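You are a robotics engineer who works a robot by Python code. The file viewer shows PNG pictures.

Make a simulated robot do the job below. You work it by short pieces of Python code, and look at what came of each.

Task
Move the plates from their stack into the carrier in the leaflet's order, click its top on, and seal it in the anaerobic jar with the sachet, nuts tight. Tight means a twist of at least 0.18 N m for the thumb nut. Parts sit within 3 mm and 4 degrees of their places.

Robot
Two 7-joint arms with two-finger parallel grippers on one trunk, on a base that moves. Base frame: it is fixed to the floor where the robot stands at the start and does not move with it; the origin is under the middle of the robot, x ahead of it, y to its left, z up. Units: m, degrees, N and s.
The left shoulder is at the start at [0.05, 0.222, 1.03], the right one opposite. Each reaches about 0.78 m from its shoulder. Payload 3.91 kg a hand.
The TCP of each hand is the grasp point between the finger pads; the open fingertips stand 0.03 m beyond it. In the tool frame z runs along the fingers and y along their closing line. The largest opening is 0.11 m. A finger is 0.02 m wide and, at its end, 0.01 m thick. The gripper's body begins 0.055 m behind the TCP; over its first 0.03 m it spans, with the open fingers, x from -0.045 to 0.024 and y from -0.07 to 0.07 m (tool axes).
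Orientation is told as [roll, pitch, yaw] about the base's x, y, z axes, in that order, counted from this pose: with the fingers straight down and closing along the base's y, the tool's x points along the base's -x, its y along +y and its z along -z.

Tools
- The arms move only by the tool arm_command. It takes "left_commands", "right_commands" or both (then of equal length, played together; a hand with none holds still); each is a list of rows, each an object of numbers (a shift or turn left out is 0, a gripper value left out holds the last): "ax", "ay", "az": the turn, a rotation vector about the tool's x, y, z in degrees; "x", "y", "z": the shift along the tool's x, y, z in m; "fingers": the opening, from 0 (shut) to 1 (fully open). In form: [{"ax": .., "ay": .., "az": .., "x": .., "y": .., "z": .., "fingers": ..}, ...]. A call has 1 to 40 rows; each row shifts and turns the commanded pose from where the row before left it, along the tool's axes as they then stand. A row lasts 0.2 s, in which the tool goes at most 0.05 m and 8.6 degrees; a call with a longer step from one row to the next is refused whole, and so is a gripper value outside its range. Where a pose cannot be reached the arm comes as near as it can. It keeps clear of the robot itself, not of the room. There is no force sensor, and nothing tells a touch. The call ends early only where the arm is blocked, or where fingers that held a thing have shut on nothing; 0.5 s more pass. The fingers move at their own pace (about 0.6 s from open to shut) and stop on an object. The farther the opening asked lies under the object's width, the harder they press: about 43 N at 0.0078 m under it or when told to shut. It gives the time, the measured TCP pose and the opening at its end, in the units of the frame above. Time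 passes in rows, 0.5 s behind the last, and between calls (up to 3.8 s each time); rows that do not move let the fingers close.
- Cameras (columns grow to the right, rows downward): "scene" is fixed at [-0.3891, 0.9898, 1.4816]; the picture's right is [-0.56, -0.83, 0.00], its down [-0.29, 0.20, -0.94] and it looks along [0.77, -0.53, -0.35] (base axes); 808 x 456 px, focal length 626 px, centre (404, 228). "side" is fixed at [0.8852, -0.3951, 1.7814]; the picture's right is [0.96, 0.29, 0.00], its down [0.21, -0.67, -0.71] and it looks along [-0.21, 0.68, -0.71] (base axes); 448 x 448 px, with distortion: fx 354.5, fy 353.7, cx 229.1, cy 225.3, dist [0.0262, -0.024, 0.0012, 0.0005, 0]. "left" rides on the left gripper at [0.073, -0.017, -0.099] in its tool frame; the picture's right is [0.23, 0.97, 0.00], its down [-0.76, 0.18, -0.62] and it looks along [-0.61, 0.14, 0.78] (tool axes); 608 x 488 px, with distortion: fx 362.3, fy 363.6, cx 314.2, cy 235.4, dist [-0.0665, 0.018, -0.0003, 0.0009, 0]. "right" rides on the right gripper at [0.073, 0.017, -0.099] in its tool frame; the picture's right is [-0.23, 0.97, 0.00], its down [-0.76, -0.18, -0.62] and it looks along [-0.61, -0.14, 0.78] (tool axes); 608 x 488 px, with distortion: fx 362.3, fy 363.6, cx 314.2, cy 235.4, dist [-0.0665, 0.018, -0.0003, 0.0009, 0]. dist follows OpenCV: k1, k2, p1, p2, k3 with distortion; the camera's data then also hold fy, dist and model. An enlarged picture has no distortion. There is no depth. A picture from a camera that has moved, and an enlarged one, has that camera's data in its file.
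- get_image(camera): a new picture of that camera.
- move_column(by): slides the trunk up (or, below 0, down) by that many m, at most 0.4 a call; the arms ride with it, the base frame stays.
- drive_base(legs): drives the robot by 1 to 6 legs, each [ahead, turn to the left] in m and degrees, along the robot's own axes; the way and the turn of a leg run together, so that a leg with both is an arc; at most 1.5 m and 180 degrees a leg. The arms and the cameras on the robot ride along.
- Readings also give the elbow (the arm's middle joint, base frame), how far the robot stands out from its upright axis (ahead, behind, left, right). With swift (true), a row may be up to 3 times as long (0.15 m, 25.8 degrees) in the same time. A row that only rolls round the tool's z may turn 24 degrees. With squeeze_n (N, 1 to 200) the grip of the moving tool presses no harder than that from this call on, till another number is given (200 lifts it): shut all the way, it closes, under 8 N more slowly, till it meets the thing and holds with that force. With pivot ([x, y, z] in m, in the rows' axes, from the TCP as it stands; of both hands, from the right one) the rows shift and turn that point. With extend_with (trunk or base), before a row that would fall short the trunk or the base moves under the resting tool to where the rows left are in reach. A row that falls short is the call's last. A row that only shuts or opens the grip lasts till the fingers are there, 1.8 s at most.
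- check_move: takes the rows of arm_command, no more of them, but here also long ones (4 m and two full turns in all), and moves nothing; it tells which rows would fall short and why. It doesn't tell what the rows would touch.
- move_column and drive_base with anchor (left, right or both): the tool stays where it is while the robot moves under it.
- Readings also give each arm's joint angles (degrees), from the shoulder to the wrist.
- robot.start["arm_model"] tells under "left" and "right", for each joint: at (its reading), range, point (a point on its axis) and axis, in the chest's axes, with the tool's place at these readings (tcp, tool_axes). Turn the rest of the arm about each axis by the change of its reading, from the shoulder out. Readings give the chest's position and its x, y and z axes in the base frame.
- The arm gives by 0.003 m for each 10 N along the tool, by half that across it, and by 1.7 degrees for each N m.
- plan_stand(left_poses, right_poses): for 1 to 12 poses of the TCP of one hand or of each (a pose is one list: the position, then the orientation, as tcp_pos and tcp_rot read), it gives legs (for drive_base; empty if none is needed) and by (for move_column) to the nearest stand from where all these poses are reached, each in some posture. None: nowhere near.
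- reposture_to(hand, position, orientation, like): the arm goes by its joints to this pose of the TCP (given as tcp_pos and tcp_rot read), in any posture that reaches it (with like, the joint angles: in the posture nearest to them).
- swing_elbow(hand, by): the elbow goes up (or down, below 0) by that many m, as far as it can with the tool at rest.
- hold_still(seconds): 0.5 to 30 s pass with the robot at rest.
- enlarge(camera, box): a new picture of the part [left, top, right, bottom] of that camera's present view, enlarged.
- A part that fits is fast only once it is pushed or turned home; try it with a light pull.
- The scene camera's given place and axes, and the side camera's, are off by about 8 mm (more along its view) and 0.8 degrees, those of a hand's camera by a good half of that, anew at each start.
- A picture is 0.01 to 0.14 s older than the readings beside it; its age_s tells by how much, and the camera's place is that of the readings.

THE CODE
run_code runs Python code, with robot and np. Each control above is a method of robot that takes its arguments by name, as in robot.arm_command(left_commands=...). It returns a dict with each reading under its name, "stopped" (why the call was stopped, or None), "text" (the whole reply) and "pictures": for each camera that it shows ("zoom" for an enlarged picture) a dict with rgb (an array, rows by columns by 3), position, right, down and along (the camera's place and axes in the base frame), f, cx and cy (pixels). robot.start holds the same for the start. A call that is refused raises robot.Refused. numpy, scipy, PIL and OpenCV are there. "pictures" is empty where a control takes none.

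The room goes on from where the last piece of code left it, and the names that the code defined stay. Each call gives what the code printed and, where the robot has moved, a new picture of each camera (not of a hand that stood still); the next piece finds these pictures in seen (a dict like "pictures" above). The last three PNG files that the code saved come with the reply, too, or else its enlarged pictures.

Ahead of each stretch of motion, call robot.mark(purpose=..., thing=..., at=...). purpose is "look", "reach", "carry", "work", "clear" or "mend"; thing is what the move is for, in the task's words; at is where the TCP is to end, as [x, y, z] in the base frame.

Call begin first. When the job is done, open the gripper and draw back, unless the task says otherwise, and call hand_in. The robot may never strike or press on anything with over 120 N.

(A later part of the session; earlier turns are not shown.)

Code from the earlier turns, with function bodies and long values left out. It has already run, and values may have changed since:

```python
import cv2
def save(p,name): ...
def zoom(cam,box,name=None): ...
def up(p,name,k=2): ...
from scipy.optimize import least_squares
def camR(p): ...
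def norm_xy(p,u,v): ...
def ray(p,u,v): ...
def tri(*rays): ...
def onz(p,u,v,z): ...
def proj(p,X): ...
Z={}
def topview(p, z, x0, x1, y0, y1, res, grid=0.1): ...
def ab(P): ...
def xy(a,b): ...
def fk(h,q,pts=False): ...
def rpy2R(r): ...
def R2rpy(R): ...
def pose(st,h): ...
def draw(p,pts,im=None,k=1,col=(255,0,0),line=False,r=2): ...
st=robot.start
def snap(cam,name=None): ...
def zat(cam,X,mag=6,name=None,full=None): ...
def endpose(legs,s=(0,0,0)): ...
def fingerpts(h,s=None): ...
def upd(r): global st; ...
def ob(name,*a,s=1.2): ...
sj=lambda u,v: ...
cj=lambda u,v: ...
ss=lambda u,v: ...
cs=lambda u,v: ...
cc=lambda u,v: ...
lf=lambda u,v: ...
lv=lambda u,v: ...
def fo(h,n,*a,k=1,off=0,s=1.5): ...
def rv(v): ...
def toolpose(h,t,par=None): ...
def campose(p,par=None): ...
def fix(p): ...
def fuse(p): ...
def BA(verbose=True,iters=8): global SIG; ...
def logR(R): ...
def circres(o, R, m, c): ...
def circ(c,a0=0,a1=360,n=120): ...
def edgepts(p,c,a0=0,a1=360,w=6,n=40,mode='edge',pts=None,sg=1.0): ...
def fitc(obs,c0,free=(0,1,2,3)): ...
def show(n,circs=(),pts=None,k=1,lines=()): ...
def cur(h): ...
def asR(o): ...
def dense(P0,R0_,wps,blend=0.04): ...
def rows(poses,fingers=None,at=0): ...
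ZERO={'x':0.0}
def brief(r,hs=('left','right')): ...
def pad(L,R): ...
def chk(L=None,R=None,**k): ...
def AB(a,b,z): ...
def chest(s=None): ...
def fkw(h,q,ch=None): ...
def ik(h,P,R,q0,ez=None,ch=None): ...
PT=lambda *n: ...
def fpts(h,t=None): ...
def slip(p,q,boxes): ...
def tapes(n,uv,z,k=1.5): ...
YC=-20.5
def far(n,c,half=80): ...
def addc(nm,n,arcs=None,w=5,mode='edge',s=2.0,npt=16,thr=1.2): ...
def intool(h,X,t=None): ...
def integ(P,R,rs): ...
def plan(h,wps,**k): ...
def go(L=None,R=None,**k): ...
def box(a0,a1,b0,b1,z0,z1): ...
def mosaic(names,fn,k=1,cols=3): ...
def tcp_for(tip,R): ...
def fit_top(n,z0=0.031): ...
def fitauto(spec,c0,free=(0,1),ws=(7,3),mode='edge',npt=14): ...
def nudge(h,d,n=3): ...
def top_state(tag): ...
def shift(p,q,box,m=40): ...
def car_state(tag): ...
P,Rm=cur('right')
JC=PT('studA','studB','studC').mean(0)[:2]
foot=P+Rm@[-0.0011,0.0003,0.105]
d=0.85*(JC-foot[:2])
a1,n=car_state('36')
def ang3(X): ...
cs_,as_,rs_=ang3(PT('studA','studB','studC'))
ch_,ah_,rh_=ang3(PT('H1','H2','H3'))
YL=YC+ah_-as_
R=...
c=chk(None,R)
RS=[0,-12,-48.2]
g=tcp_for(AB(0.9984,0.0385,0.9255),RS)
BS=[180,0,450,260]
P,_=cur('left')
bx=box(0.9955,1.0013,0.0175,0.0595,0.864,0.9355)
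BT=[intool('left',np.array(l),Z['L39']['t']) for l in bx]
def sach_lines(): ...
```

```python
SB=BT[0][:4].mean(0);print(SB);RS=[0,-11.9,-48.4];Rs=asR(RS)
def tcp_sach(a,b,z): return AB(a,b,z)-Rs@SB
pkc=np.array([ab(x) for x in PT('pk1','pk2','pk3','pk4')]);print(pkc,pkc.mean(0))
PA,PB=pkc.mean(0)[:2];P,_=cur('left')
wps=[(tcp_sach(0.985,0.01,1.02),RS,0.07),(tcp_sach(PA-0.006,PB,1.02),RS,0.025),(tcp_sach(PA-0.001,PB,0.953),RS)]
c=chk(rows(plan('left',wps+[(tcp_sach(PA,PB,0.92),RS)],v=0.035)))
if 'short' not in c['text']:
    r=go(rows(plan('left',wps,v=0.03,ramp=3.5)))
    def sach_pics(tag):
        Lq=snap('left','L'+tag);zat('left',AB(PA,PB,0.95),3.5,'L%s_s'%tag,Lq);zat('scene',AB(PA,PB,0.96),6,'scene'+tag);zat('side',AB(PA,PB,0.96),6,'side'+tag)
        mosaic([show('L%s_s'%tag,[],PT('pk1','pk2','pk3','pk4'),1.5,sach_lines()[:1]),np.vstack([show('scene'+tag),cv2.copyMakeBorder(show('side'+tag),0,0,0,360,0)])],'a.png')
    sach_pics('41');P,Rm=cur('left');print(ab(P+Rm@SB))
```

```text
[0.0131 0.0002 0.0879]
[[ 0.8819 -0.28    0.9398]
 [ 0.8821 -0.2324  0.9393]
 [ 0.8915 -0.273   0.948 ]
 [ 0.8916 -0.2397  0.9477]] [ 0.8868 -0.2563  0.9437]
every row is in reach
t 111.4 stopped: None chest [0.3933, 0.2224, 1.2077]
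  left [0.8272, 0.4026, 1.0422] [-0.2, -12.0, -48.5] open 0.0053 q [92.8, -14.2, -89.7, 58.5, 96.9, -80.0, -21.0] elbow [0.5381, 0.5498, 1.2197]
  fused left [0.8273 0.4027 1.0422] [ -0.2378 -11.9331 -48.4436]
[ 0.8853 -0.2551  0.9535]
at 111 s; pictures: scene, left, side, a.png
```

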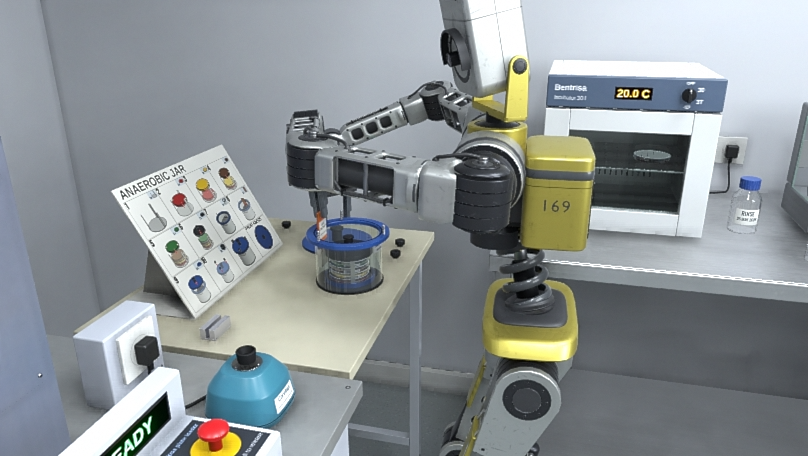

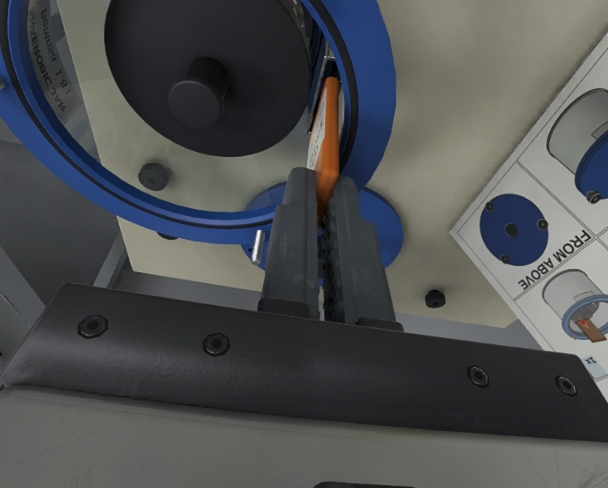

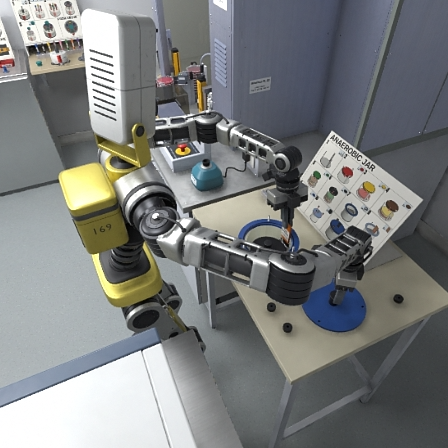

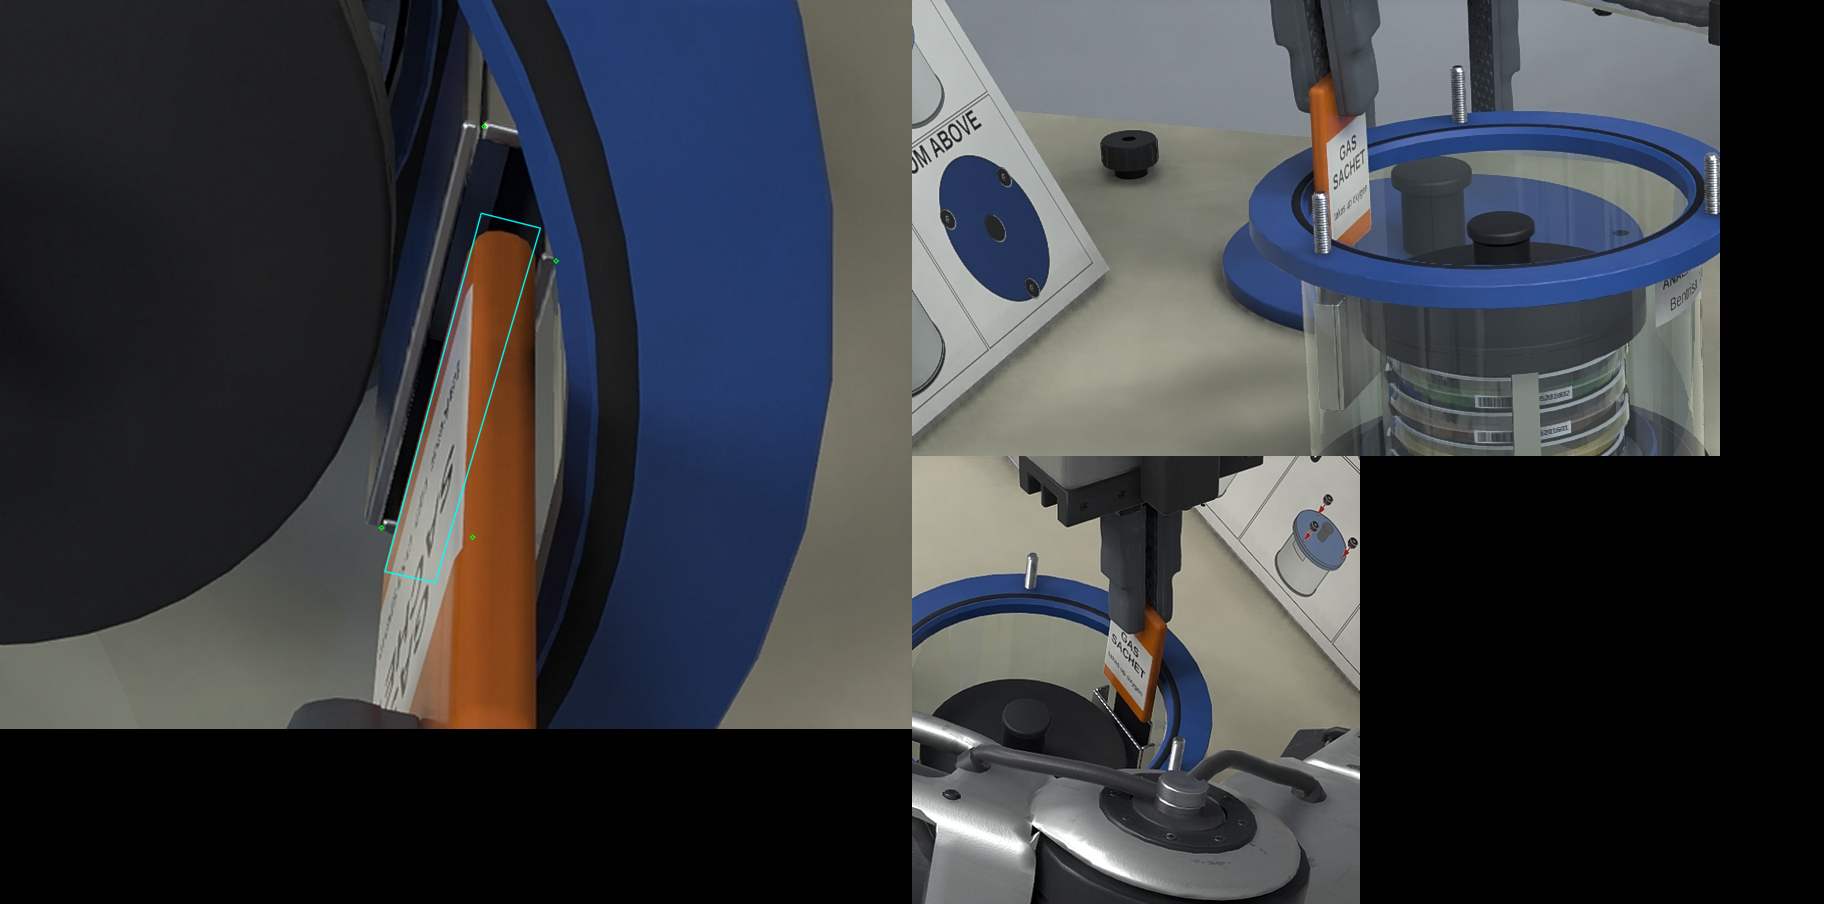

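```python
def slot(n,f1,f2,bk,s1,s2):
    q=fix(n);g=lambda p,z:ab(onz(q,p[0]/1.5,p[1]/1.5,z))
    F1,F2,B_,S1,S2=g(f1,0.9398),g(f2,0.9398),g(bk,0.948),g(s1,0.9398),g(s2,0.9398);print(F1,F2,B_,S1,S2)
    c=np.array([((F1[0]+F2[0])/2+B_[0])/2,(S1[1]+S2[1])/2]);P,Rm=cur('left');s=ab(P+Rm@SB);print('slot',c,'sachet',s,'diff',(c-s[:2])*1000);return c-s[:2],s
d,s=slot('L41_s',(470,123),(372,523),(549,256),(500,132),(388,526))
r=go(nudge('left',[*xy(*(0.8*d)),-0.003],2)+nudge('left',[0,0,0.942-s[2]+0.003],3))
sach_pics('42')
```

```text
[ 0.8806 -0.2322  0.9398] [ 0.8807 -0.2797  0.9398] [ 0.8907 -0.2392  0.948 ] [ 0.8837 -0.2323  0.9398] [ 0.8826 -0.2796  0.9398]
slot [ 0.8857 -0.256 ] sachet [ 0.8853 -0.2551  0.9535] diff [ 0.3714 -0.905 ]
t 112.9 stopped: None chest [0.3933, 0.2224, 1.2077]
  left [0.8294, 0.4018, 1.0304] [-0.2, -11.9, -48.5] open 0.0053 q [91.4, -14.5, -90.4, 58.1, 96.0, -79.0, -21.2] elbow [0.5382, 0.5481, 1.2132]
  fused left [0.8291 0.4024 1.03  ] [ -0.2122 -11.8646 -48.5387]
at 113 s; pictures: scene, left, side, a.png
```

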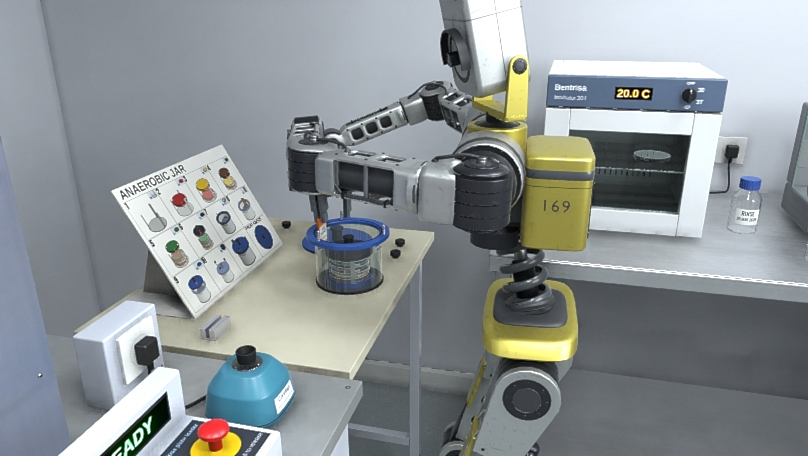

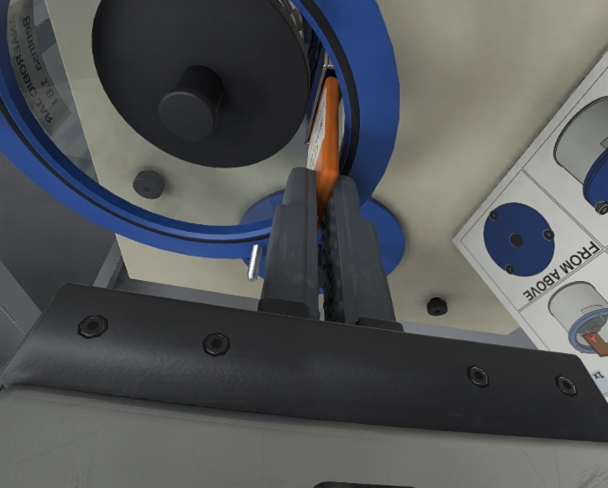

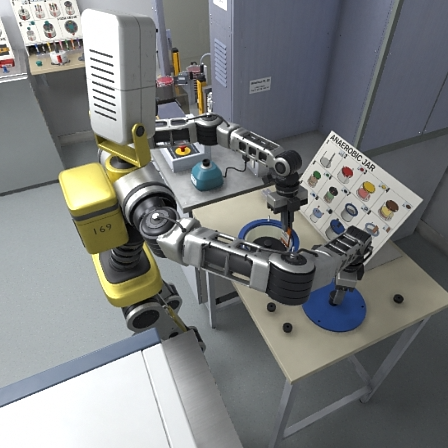

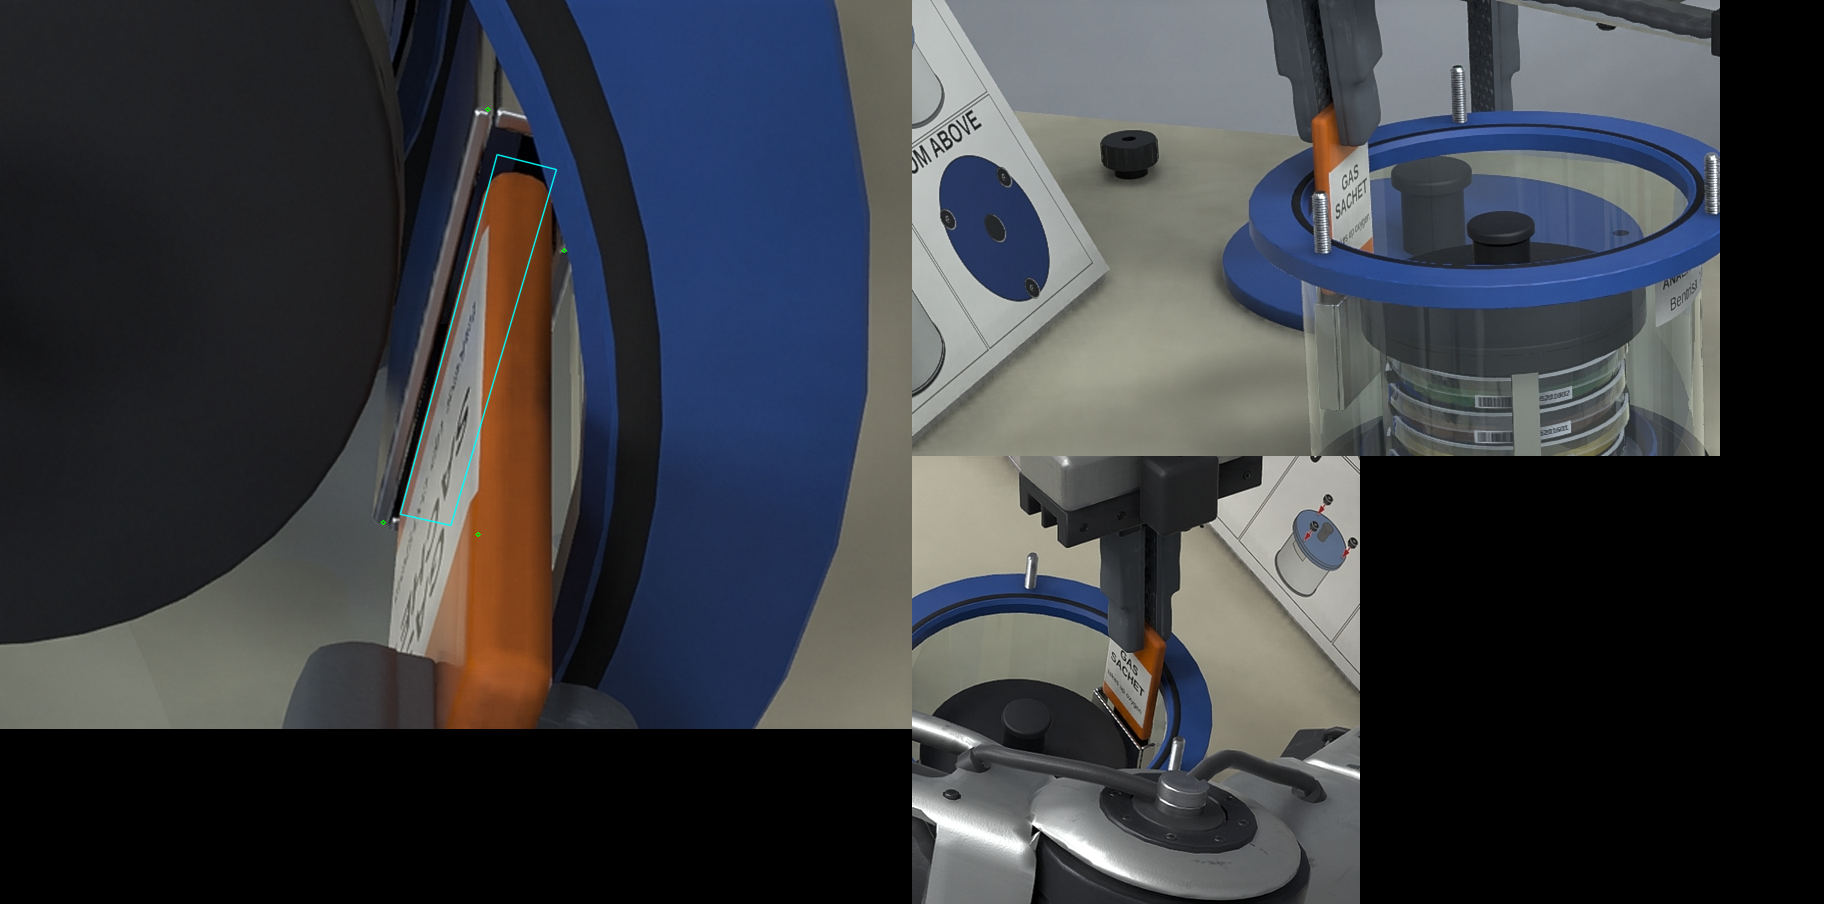

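```python
d,s=slot('L42_s',(484,111),(383,521),(563,249),(512,121),(398,524))
assert np.abs(d).max()<0.0013
low=fpts('left')[:,2].min();print(low)
r=go(nudge('left',[*xy(*(0.5*d)),-0.002],1)+nudge('left',[0,0,0.984-low+0.002],4))
sach_pics('43');print(fpts('left')[:,2].min())
```

```text
[ 0.8817 -0.2324  0.9398] [ 0.8819 -0.2799  0.9398] [ 0.8914 -0.2394  0.948 ] [ 0.8845 -0.2327  0.9398] [ 0.8836 -0.2798  0.9398]
slot [ 0.8866 -0.2563] sachet [ 0.8865 -0.2564  0.9413] diff [0.0759 0.1462]
0.9998237798404812
t 114.2 stopped: None chest [0.3946, 0.2228, 1.2089]
  left [0.8303, 0.4017, 1.0141] [-0.2, -11.9, -48.5] open 0.0053 q [90.1, -14.7, -92.4, 57.8, 95.9, -76.9, -21.5] elbow [0.5392, 0.5487, 1.2112]
  fused left [0.8302 0.4013 1.0144] [ -0.1957 -11.8914 -48.5112]
0.9841970227366593
at 114 s; pictures: scene, left, side, a.png
```

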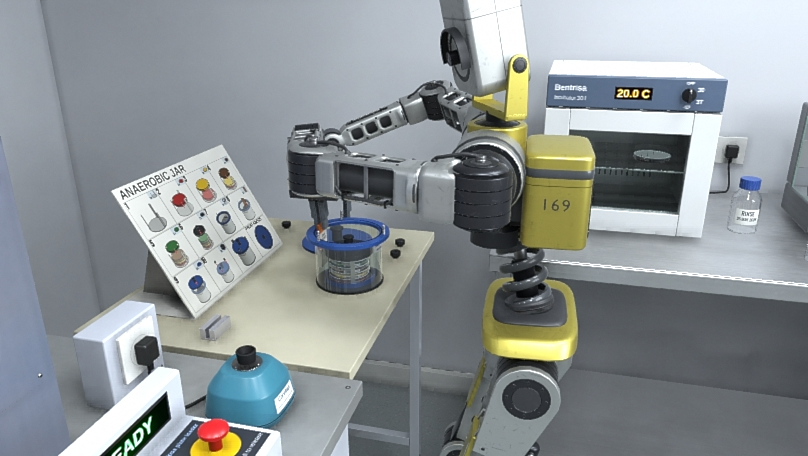

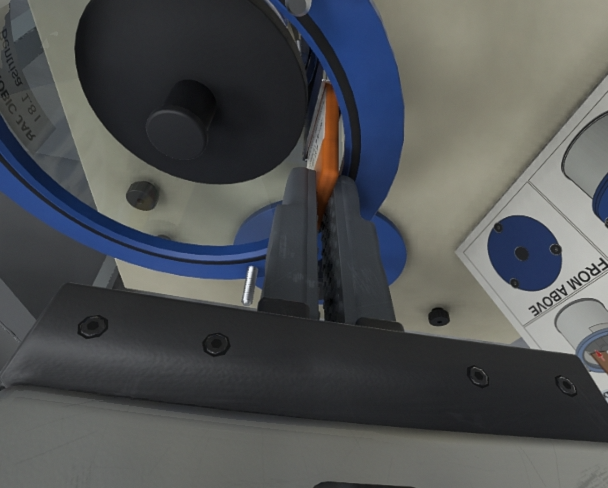

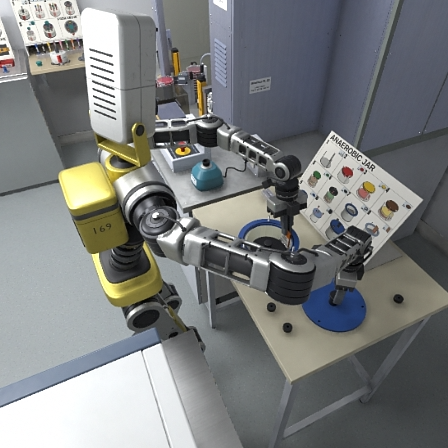

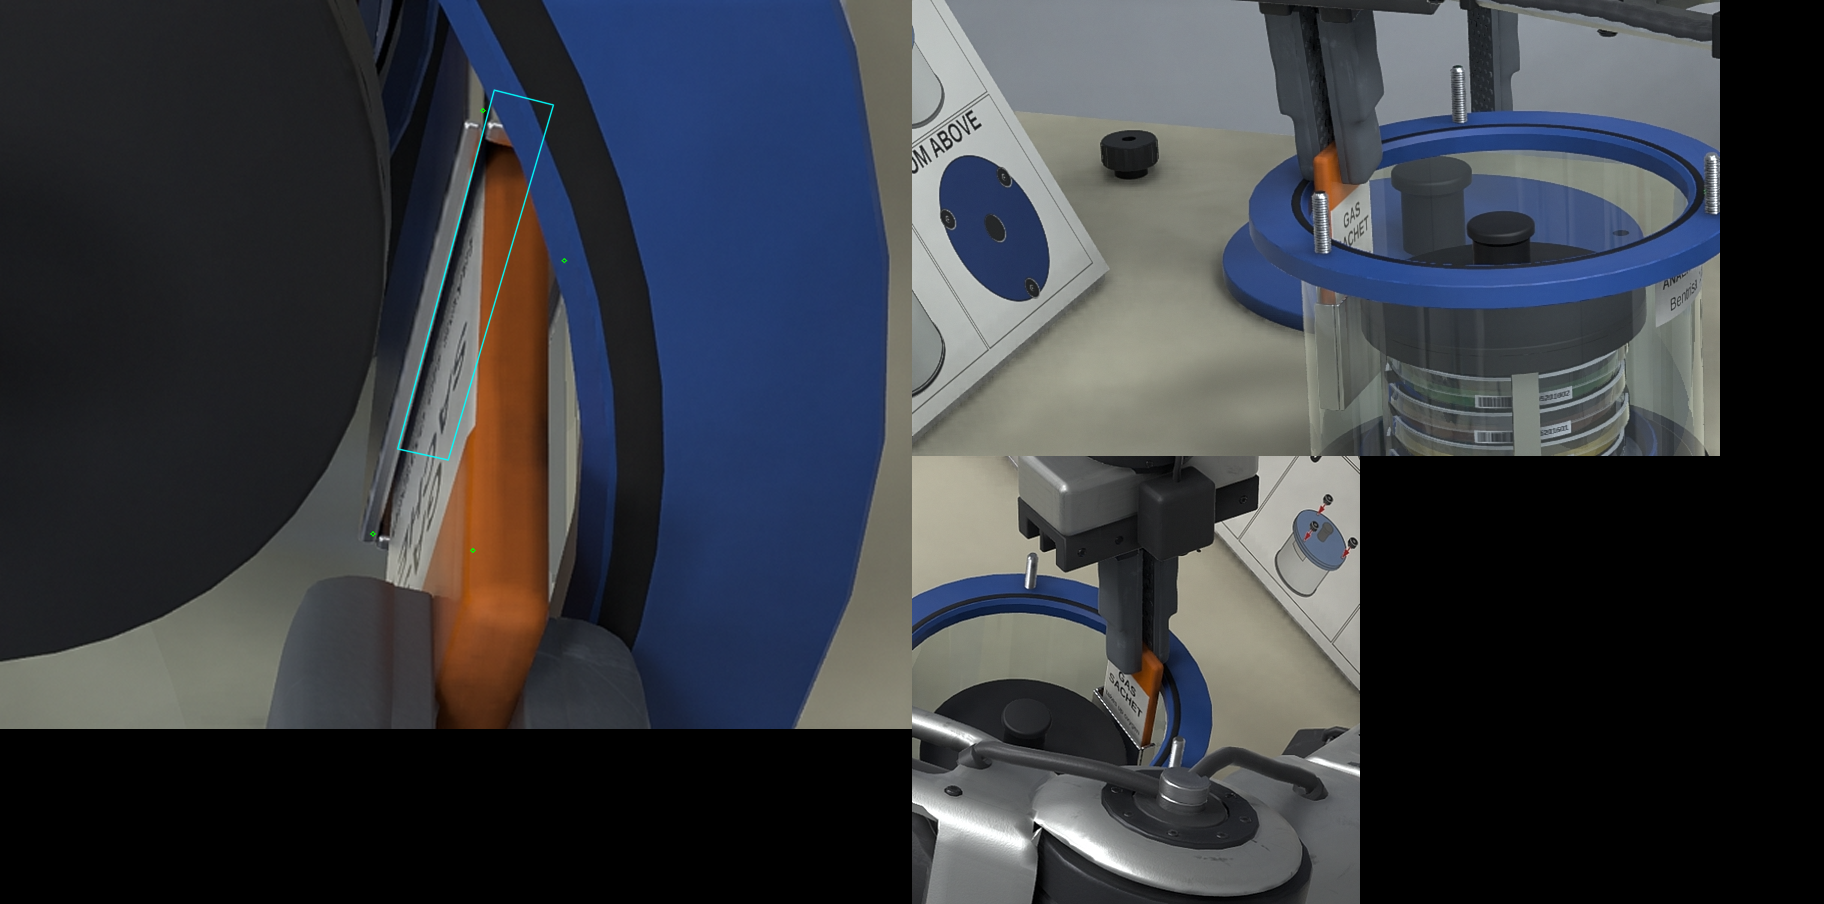

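```python
robot.mark(purpose='clear',thing='sachet',at=cur('left')[0].tolist())
r=go(nudge('left',[0,0,-0.001],1)+[{'fingers':0.125},ZERO])
L44=snap('left','L44');zat('left',AB(PA,PB,0.95),3.5,'L44_s',L44);zat('scene',AB(PA,PB,0.96),6,'scene44');zat('side',AB(PA,PB,0.96),6,'side44')
bx=box(PA-0.003,PA+0.0028,PB-0.021,PB+0.021,0.8985,0.970)
mosaic([show('L44_s',[],None,1.5,bx[1:2]),np.vstack([show('scene44',lines=bx),cv2.copyMakeBorder(show('side44',lines=bx[1:2]),0,0,0,360,0)])],'a.png')
```

```text
t 115.2 stopped: None chest [0.3942, 0.2226, 1.2089]
  left [0.8298, 0.4014, 1.0136] [-0.2, -12.0, -48.5] open 0.0141 q [90.0, -14.7, -92.4, 57.9, 95.9, -76.9, -21.4] elbow [0.5384, 0.5444, 1.2064]
  fused left [0.8298 0.401  1.0139] [ -0.1979 -11.9546 -48.505 ]
at 116 s; pictures: scene, left, side, a.png
```

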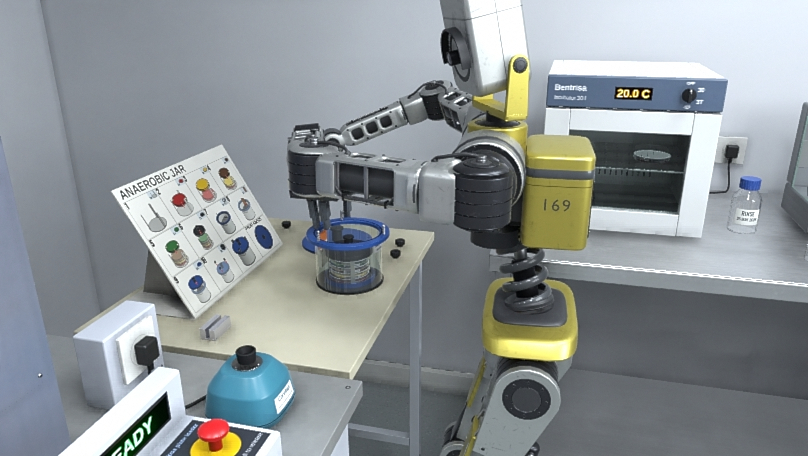

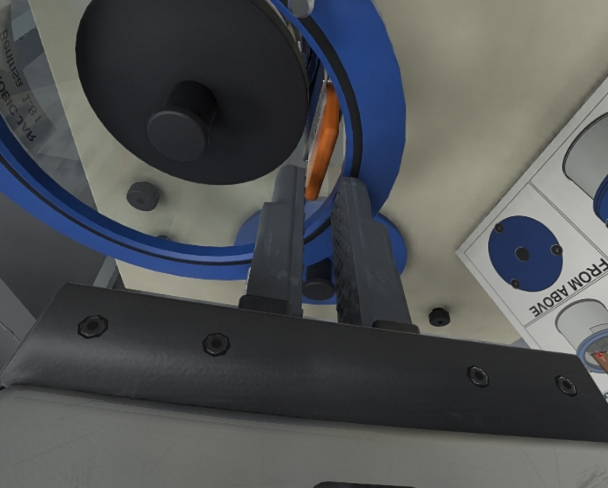

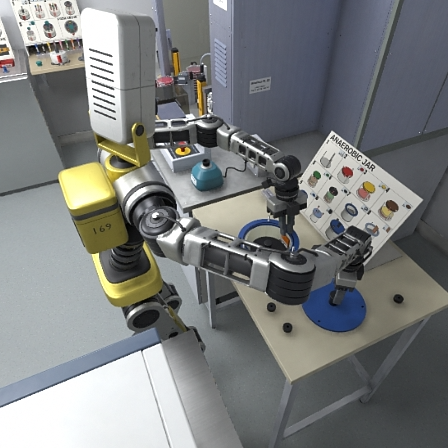

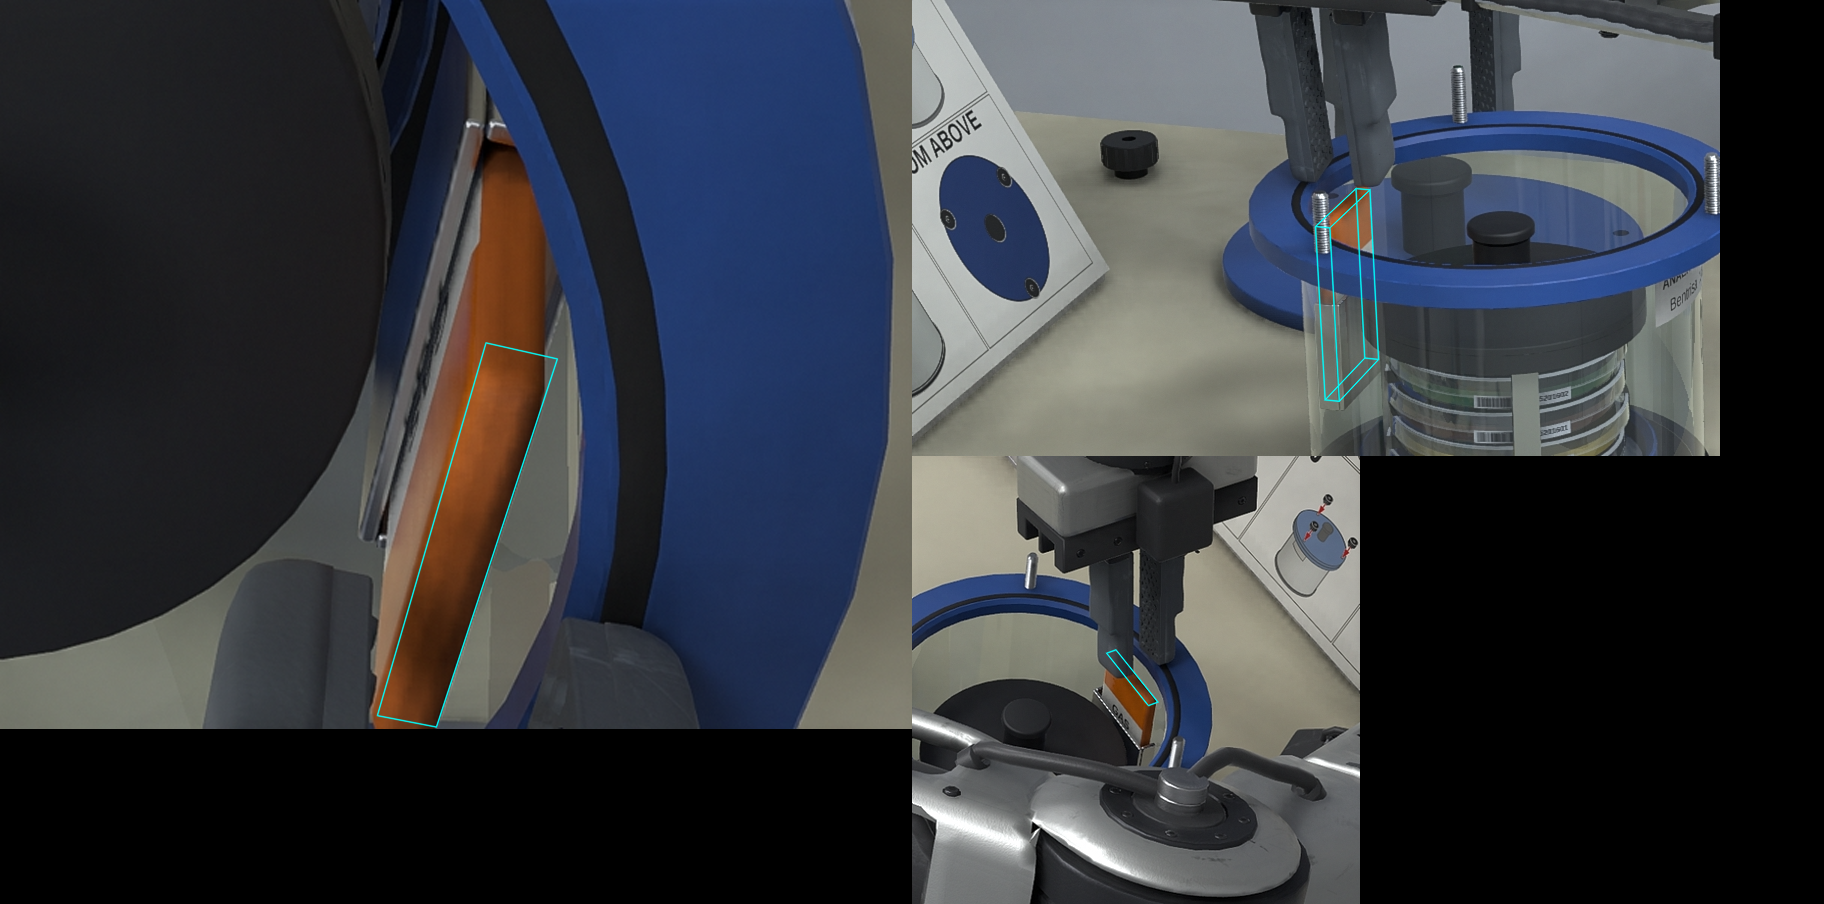

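```python
JC=PT('studA','studB','studC').mean(0)[:2];PH=np.radians(161.6);ur=np.array([np.cos(PH),np.sin(PH),0])
def holdpose(rad,up,z=0.980):
    zt=-ur;yt=np.array([0,0,up*1.0]);return np.r_[JC,z]+ur*(rad+0.029),np.array([np.cross(yt,zt),yt,zt]).T
qL=np.array(st['left_joint angles']);P,Rm=cur('left')
for up_ in(1,-1):
    Ph,Rh=holdpose(0.135,up_);Ph2,_=holdpose(0.080,up_);print(up_,'turn',np.degrees(np.linalg.norm(logR(Rh@Rm.T))))
    wps=[(P+[-0.01,0.01,0.07],None,0.04),(Ph+[0,0,0.05],Rh,0.04),(Ph,Rh),(Ph2,Rh)]
    ps=plan('left',wps,v=0.04);q=qL.copy()
    for i,(p_,r_) in enumerate(ps):
        q,e=ik('left',p_,r_,q)
        if i%3==0 or i==len(ps)-1: print('  ',i,q.round(0),round(e,4),ab(p_),ab(fkw('left',q)[2][3]))
    c=chk(rows(ps))
def blob(n,X,rad,dark=True):
    # centre of a round hole by its rim
    c=np.r_[X,rad]
    for w in(9,4,2):
        uv=edgepts(n,c,0,345,w,24);c,e=fitc([(n,uv)],c,(0,1) if w>2 else (0,1,3))
    return c,e
R45=snap('right','R45')
for k_ in('H1','H2','H3'): zat('right',PT(k_)[0],6,'R45_'+k_,R45)
hs=[blob('R45_'+k_,PT(k_)[0],0.0037) for k_ in('H1','H2','H3')];print(hs)
mosaic([show('R45_'+k_,[h[0]]) for k_,h in zip(('H1','H2','H3'),hs)],'a.png')
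```

```text
1 turn 99.64858263689578
   0 [ 90. -15. -92.  58.  96. -77. -21.] 0.0 [ 0.8863 -0.2526  1.0139] [0.7677 0.0494 1.2091]
   3 [ 96.  -8. -88.  69.  98. -81. -17.] 0.0 [ 0.8733 -0.2289  1.0745] [0.773  0.0835 1.2425]
   6 [ 97.   5. -91.  97.  79. -67.  -8.] 0.0 [ 0.8517 -0.2092  1.0713] [0.7756 0.1495 1.2437]
   9 [ 92.  16. -95. 120.  48. -60.   2.] 0.0 [ 0.8202 -0.182   1.0595] [0.7679 0.2064 1.2183]
   12 [  81.   27. -101.  135.   11.  -57.    4.] 0.0 [ 0.7886 -0.1548  1.0477] [0.7444 0.2586 1.1615]
   15 [  65.   38. -106.  137.  -29.  -44.    5.] 0.0 [ 0.76   -0.13    1.0359] [0.6912 0.3104 1.1023]
   18 [  50.   40. -105.  126.  -66.  -33.   20.] 0.0 [ 0.7497 -0.1283  0.9832] [0.6512 0.3165 1.0527]
   20 [  52.   33. -103.  121.  -61.  -34.   18.] 0.0 [ 0.7688 -0.1617  0.98  ] [0.674  0.2845 1.0442]
every row is in reach
-1 turn 130.91462354854747
   0 [ 90. -15. -92.  58.  96. -77. -21.] 0.0 [ 0.8863 -0.2526  1.0139] [0.7677 0.0494 1.2091]
   3 [ 96.  -8. -88.  68.  99. -81. -16.] 0.0 [ 0.8735 -0.229   1.0744] [0.7732 0.0827 1.2402]
   6 [ 90.   3. -84.  80. 102. -71.  -1.] 0.0 [ 0.859  -0.2156  1.0739] [0.7781 0.1424 1.2099]
   9 [ 82.  16. -81.  97. 100. -57.  15.] 0.0 [ 0.8349 -0.1947  1.065 ] [0.7648 0.2083 1.169 ]
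   12 [ 72.  28. -81. 111.  94. -40.  31.] 0.0 [ 0.8106 -0.1737  1.0559] [0.7335 0.2641 1.129 ]
   15 [ 58.  37. -78. 123.  74. -25.  55.] 0.0 [ 0.7862 -0.1527  1.0468] [0.6852 0.3032 1.0807]
   18 [ 28.  38. -61. 131.  47. -23.  75.] 0.0 [ 0.7632 -0.1328  1.0377] [0.5943 0.3057 0.9977]
   21 [  1.  34. -49. 133.  33. -16.  81.] 0.0 [ 0.7428 -0.1152  1.0151] [0.49   0.2832 0.9539]
   24 [  6.  25. -55. 121.  31. -13.  79.] 0.0 [ 0.7688 -0.1617  0.98  ] [0.5152 0.2396 0.9342]
every row is in reach
[(array([0.9602, 0.3365, 0.8683, 0.0037]), 0.09), (array([1.0935, 0.2787, 0.8681, 0.0037]), 0.07), (array([0.9768, 0.1922, 0.8679, 0.0037]), 0.07)]
at 116 s; pictures: scene, side, a.png
```

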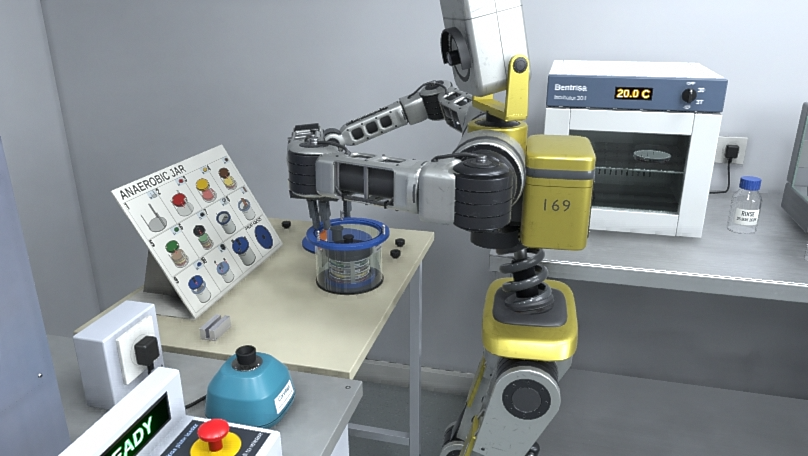

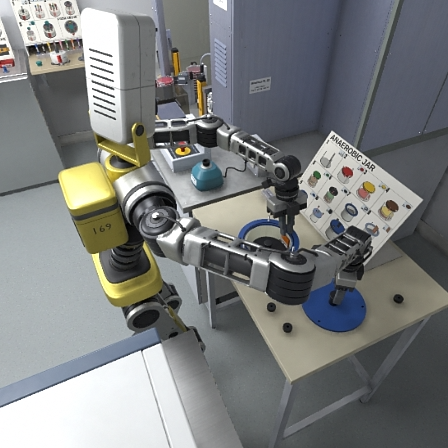

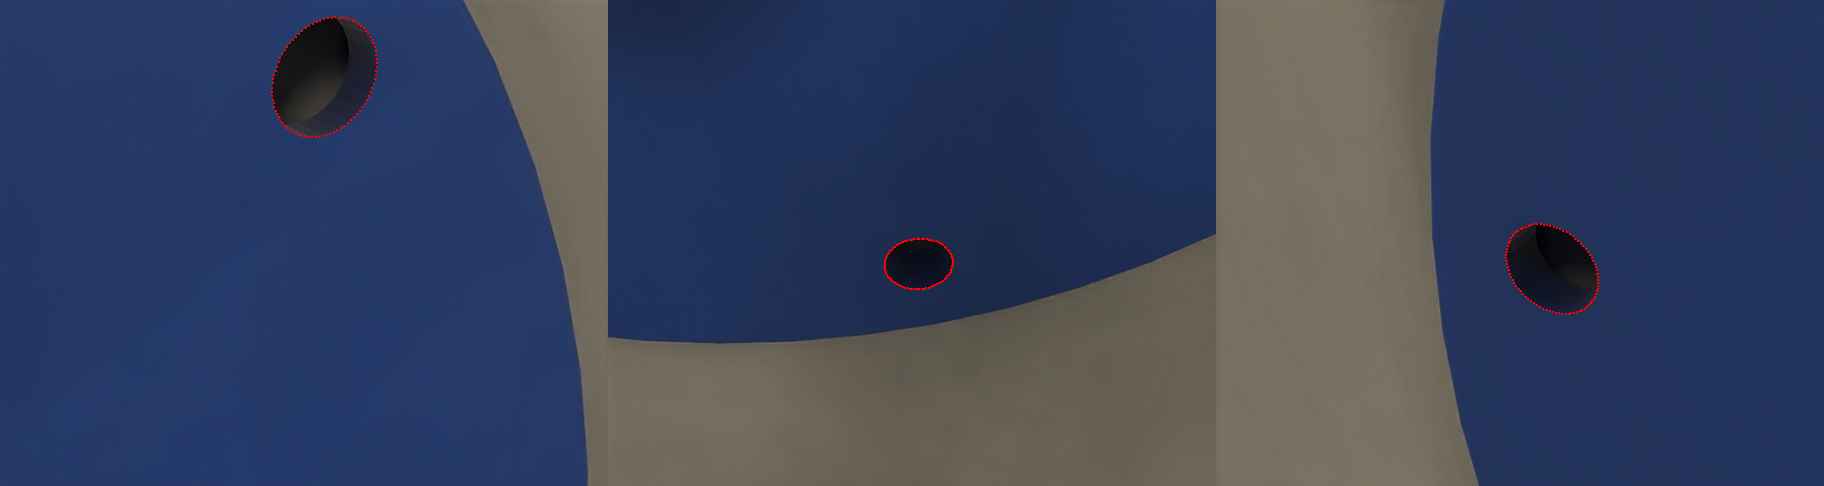

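```python
ch_,ah_,rh_=ang3(np.array([h[0][:3] for h in hs]));print(ch_,ah_,rh_,cur('right')[0]);YL=YC+ah_-as_
P,Rm=cur('left');Ph,Rh=holdpose(0.135,1)
L=rows(plan('left',[(P+[-0.01,0.01,0.07],None,0.04),(Ph+[0,0,0.05],Rh,0.04),(Ph,Rh)],v=0.04),fingers=0.5,at=6)
R=rows(plan('right',[([*ch_[:2],0.8995],YL)],v=0.015));R=[ZERO]*(len(L)-len(R))+R+[ZERO,{'fingers':0.0}]
c=chk(L,R)
if 'short' not in c['text']:
    robot.mark(purpose='reach',thing='jar lid',at=[*ch_[:2],0.8995])
    r=go(L,R,squeeze_n=200)
    R46=snap('right','R46')
    for k_ in('H1','H3'): zat('right',PT(k_)[0],6,'R46_'+k_,R46)
    mosaic([show('R46_'+k_,[],PT(k_)) for k_ in('H1','H3')],'a.png')
```

```text
[1.0102 0.2692 0.8681] 6.5613122183130885 [0.0839 0.0839 0.0839] [1.0099 0.2711 0.944 ]
every row is in reach
t 120.8 stopped: None chest [0.3948, 0.2216, 1.2092]
  left [0.6275, 0.4076, 0.9785] [89.9, 0.1, -108.1] open 0.055 q [53.4, 42.8, -110.0, 128.1, -70.4, -36.5, 24.0] elbow [0.2677, 0.6773, 1.0678]
  right [1.009, 0.2664, 0.9012] [0.0, 0.0, 4.6] open 0.0347 q [96.7, 59.1, -123.2, 81.3, 98.3, -63.5, 59.5] elbow [0.8779, 0.0445, 1.2192]
  fused left [0.6272 0.4079 0.9788] [  89.8692    0.1752 -108.1574]
  fused right [1.0098 0.2672 0.9004] [-0.0432 -0.0091  4.6145]
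at 121 s; pictures: scene, right, left, side, a.png
```

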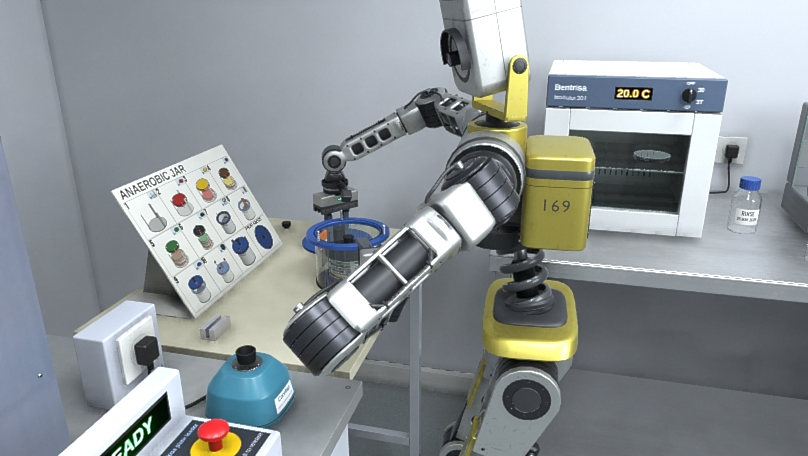

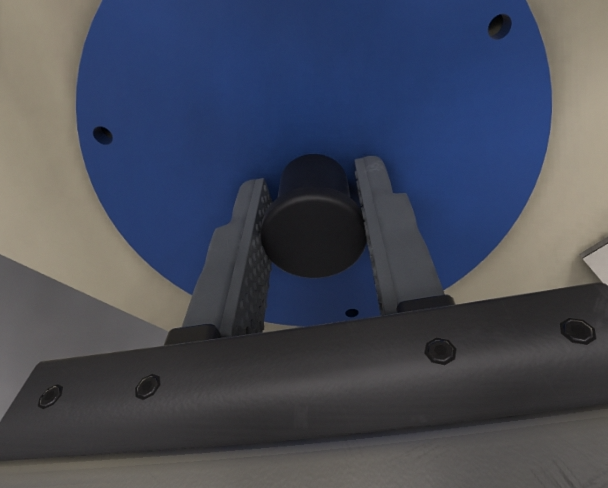

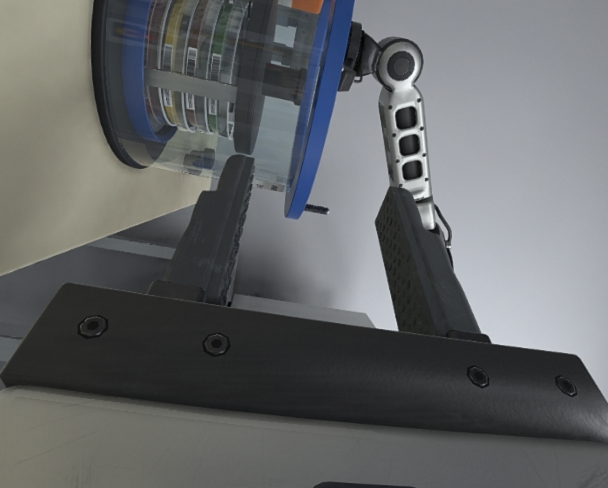

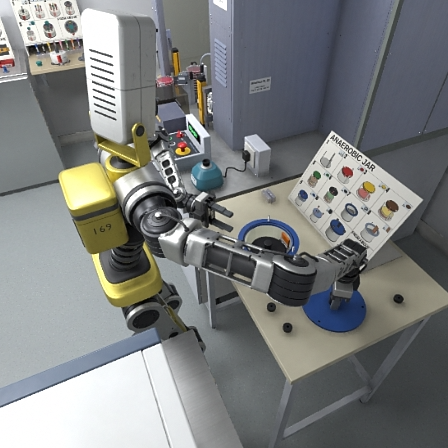

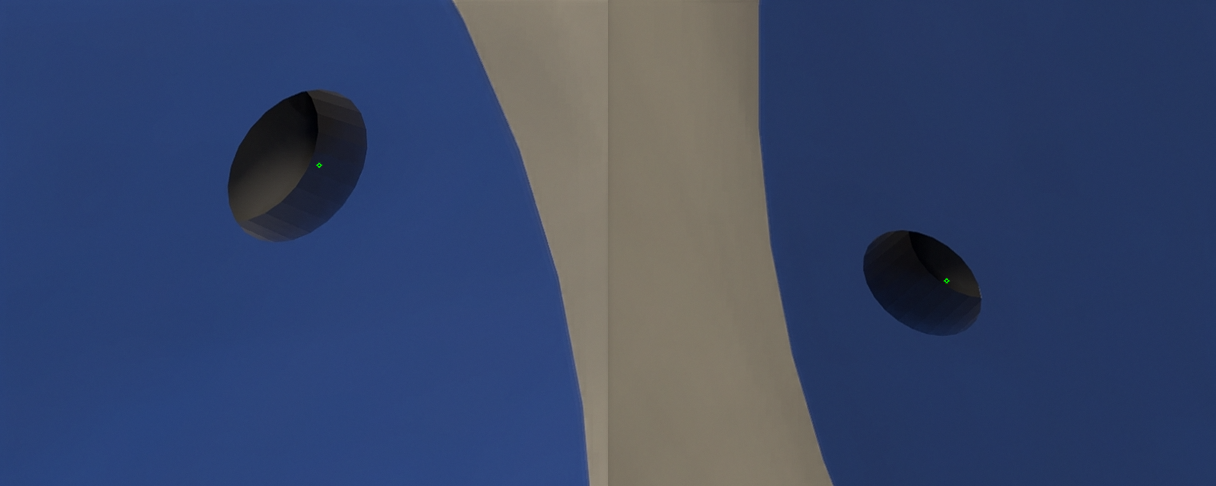

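```python
HT=None
def lid_in_tool(tag):
    global HT
    Rr=snap('right','R'+tag);P,Rm=cur('right')
    if HT is None: HT=intool('right',PT('H1','H2','H3')+[0,-0.0014,0])
    rays=[]
    for i in range(3):
        n='R%s_H%d'%(tag,i+1);X=P+Rm@HT[i];zat('right',X,6,n,Rr);c,e=blob(n,X,0.0037);o=fix(n)['position'];rays.append((intool('right',o),Rm.T@(c[:3]-o)));print('  hole',i,e,round(c[3],4),end=';')
    def f(s):
        X=[o+d*k for (o,d),k in zip(rays,s)];return [np.linalg.norm(X[i]-X[i-1])-0.0839*3**.5 for i in range(3)]
    s=least_squares(f,[1,1,1]).x;X=np.array([o+d*k for (o,d),k in zip(rays,s)]);nn=np.cross(X[1]-X[0],X[2]-X[0]);nn/=nn[2]
    print('\nlid centre in tool',X.mean(0),'tilt deg',np.degrees(nn[:2]).round(2));return X
HT=lid_in_tool('46');print(HT)
def lid_target(z):
    Rt=rpy2R([0,0,YC]);c,a,_=ang3(HT@Rt.T);cs_,as_,_=ang3(PT('studA','studB','studC'));y=YC+as_-a;Rt=rpy2R([0,0,y])
    return np.r_[cs_[:2],z]-Rt@HT.mean(0),y
T,y=lid_target(1.021);print(T,y);P,_=cur('right')
robot.mark(purpose='carry',thing='jar lid',at=[*T[:2],1.022])
R=rows(plan('right',[([*P[:2],1.08],None,0.06),([*T[:2],1.08],y,0.02),(T,y)],v=0.025,ramp=3.5));c=chk(None,R)
if 'short' not in c['text']:
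    r=go(None,R)
    X=lid_in_tool('47');print(X-HT)
    zat('scene',[*JC,1.0],6,'scene47');zat('side',[*JC,1.0],6,'side47');L47=snap('left','L47');zat('left',PT('studB')[0],6,'L47_B',L47)
    P,Rm=cur('right');HW=X@Rm.T+P;lc=np.r_[HW.mean(0),0.0937];print(HW-PT('studA','studC','studB'))
    mosaic([show('L47_B',[np.r_[HW[2]-[0,0,0.008],0.0037]],PT('studB'),1.5),np.vstack([show('scene47',[lc],HW),cv2.copyMakeBorder(show('side47',[lc],HW),0,0,0,360,0)])],'a.png')
    mosaic([show('R47_H%d'%i,[],PT('studA','studB','studC')) for i in(1,2,3)],'b.png')
```

```text
hole 0 0.08 0.0037;  hole 1 0.04 0.0037;  hole 2 0.07 0.0037;
lid centre in tool [ 0.0003 -0.0001  0.0319] tilt deg [-0.01  0.2 ]
[[ 0.0448  0.071   0.0317]
 [-0.0836  0.0029  0.0319]
 [ 0.0396 -0.0742  0.0322]]
[0.7853 0.3563 1.0529] -20.44445234538367
every row is in reach
t 125.3 stopped: None chest [0.3949, 0.2217, 1.2092]
  right [0.7861, 0.3567, 1.0542] [0.3, 0.0, -20.2] open 0.0347 q [119.3, 48.2, -117.0, 120.4, 104.6, -76.7, 131.0] elbow [0.8683, 0.0837, 1.3012]
  fused right [0.7863 0.3568 1.0541] [  0.2673   0.1041 -20.2573]
  hole 0 0.11 0.0037;  hole 1 0.06 0.0037;  hole 2 0.08 0.0037;
lid centre in tool [ 0.0003 -0.      0.0319] tilt deg [-0.03  0.09]
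[[-0.      0.0001  0.0002]
 [-0.      0.     -0.    ]
 [ 0.      0.0001 -0.0001]]
[[0.0008 0.0006 0.0178]
 [0.001  0.001  0.0179]
 [0.0012 0.0005 0.0171]]
at 125 s; pictures: scene, right, side, a.png, b.png
```

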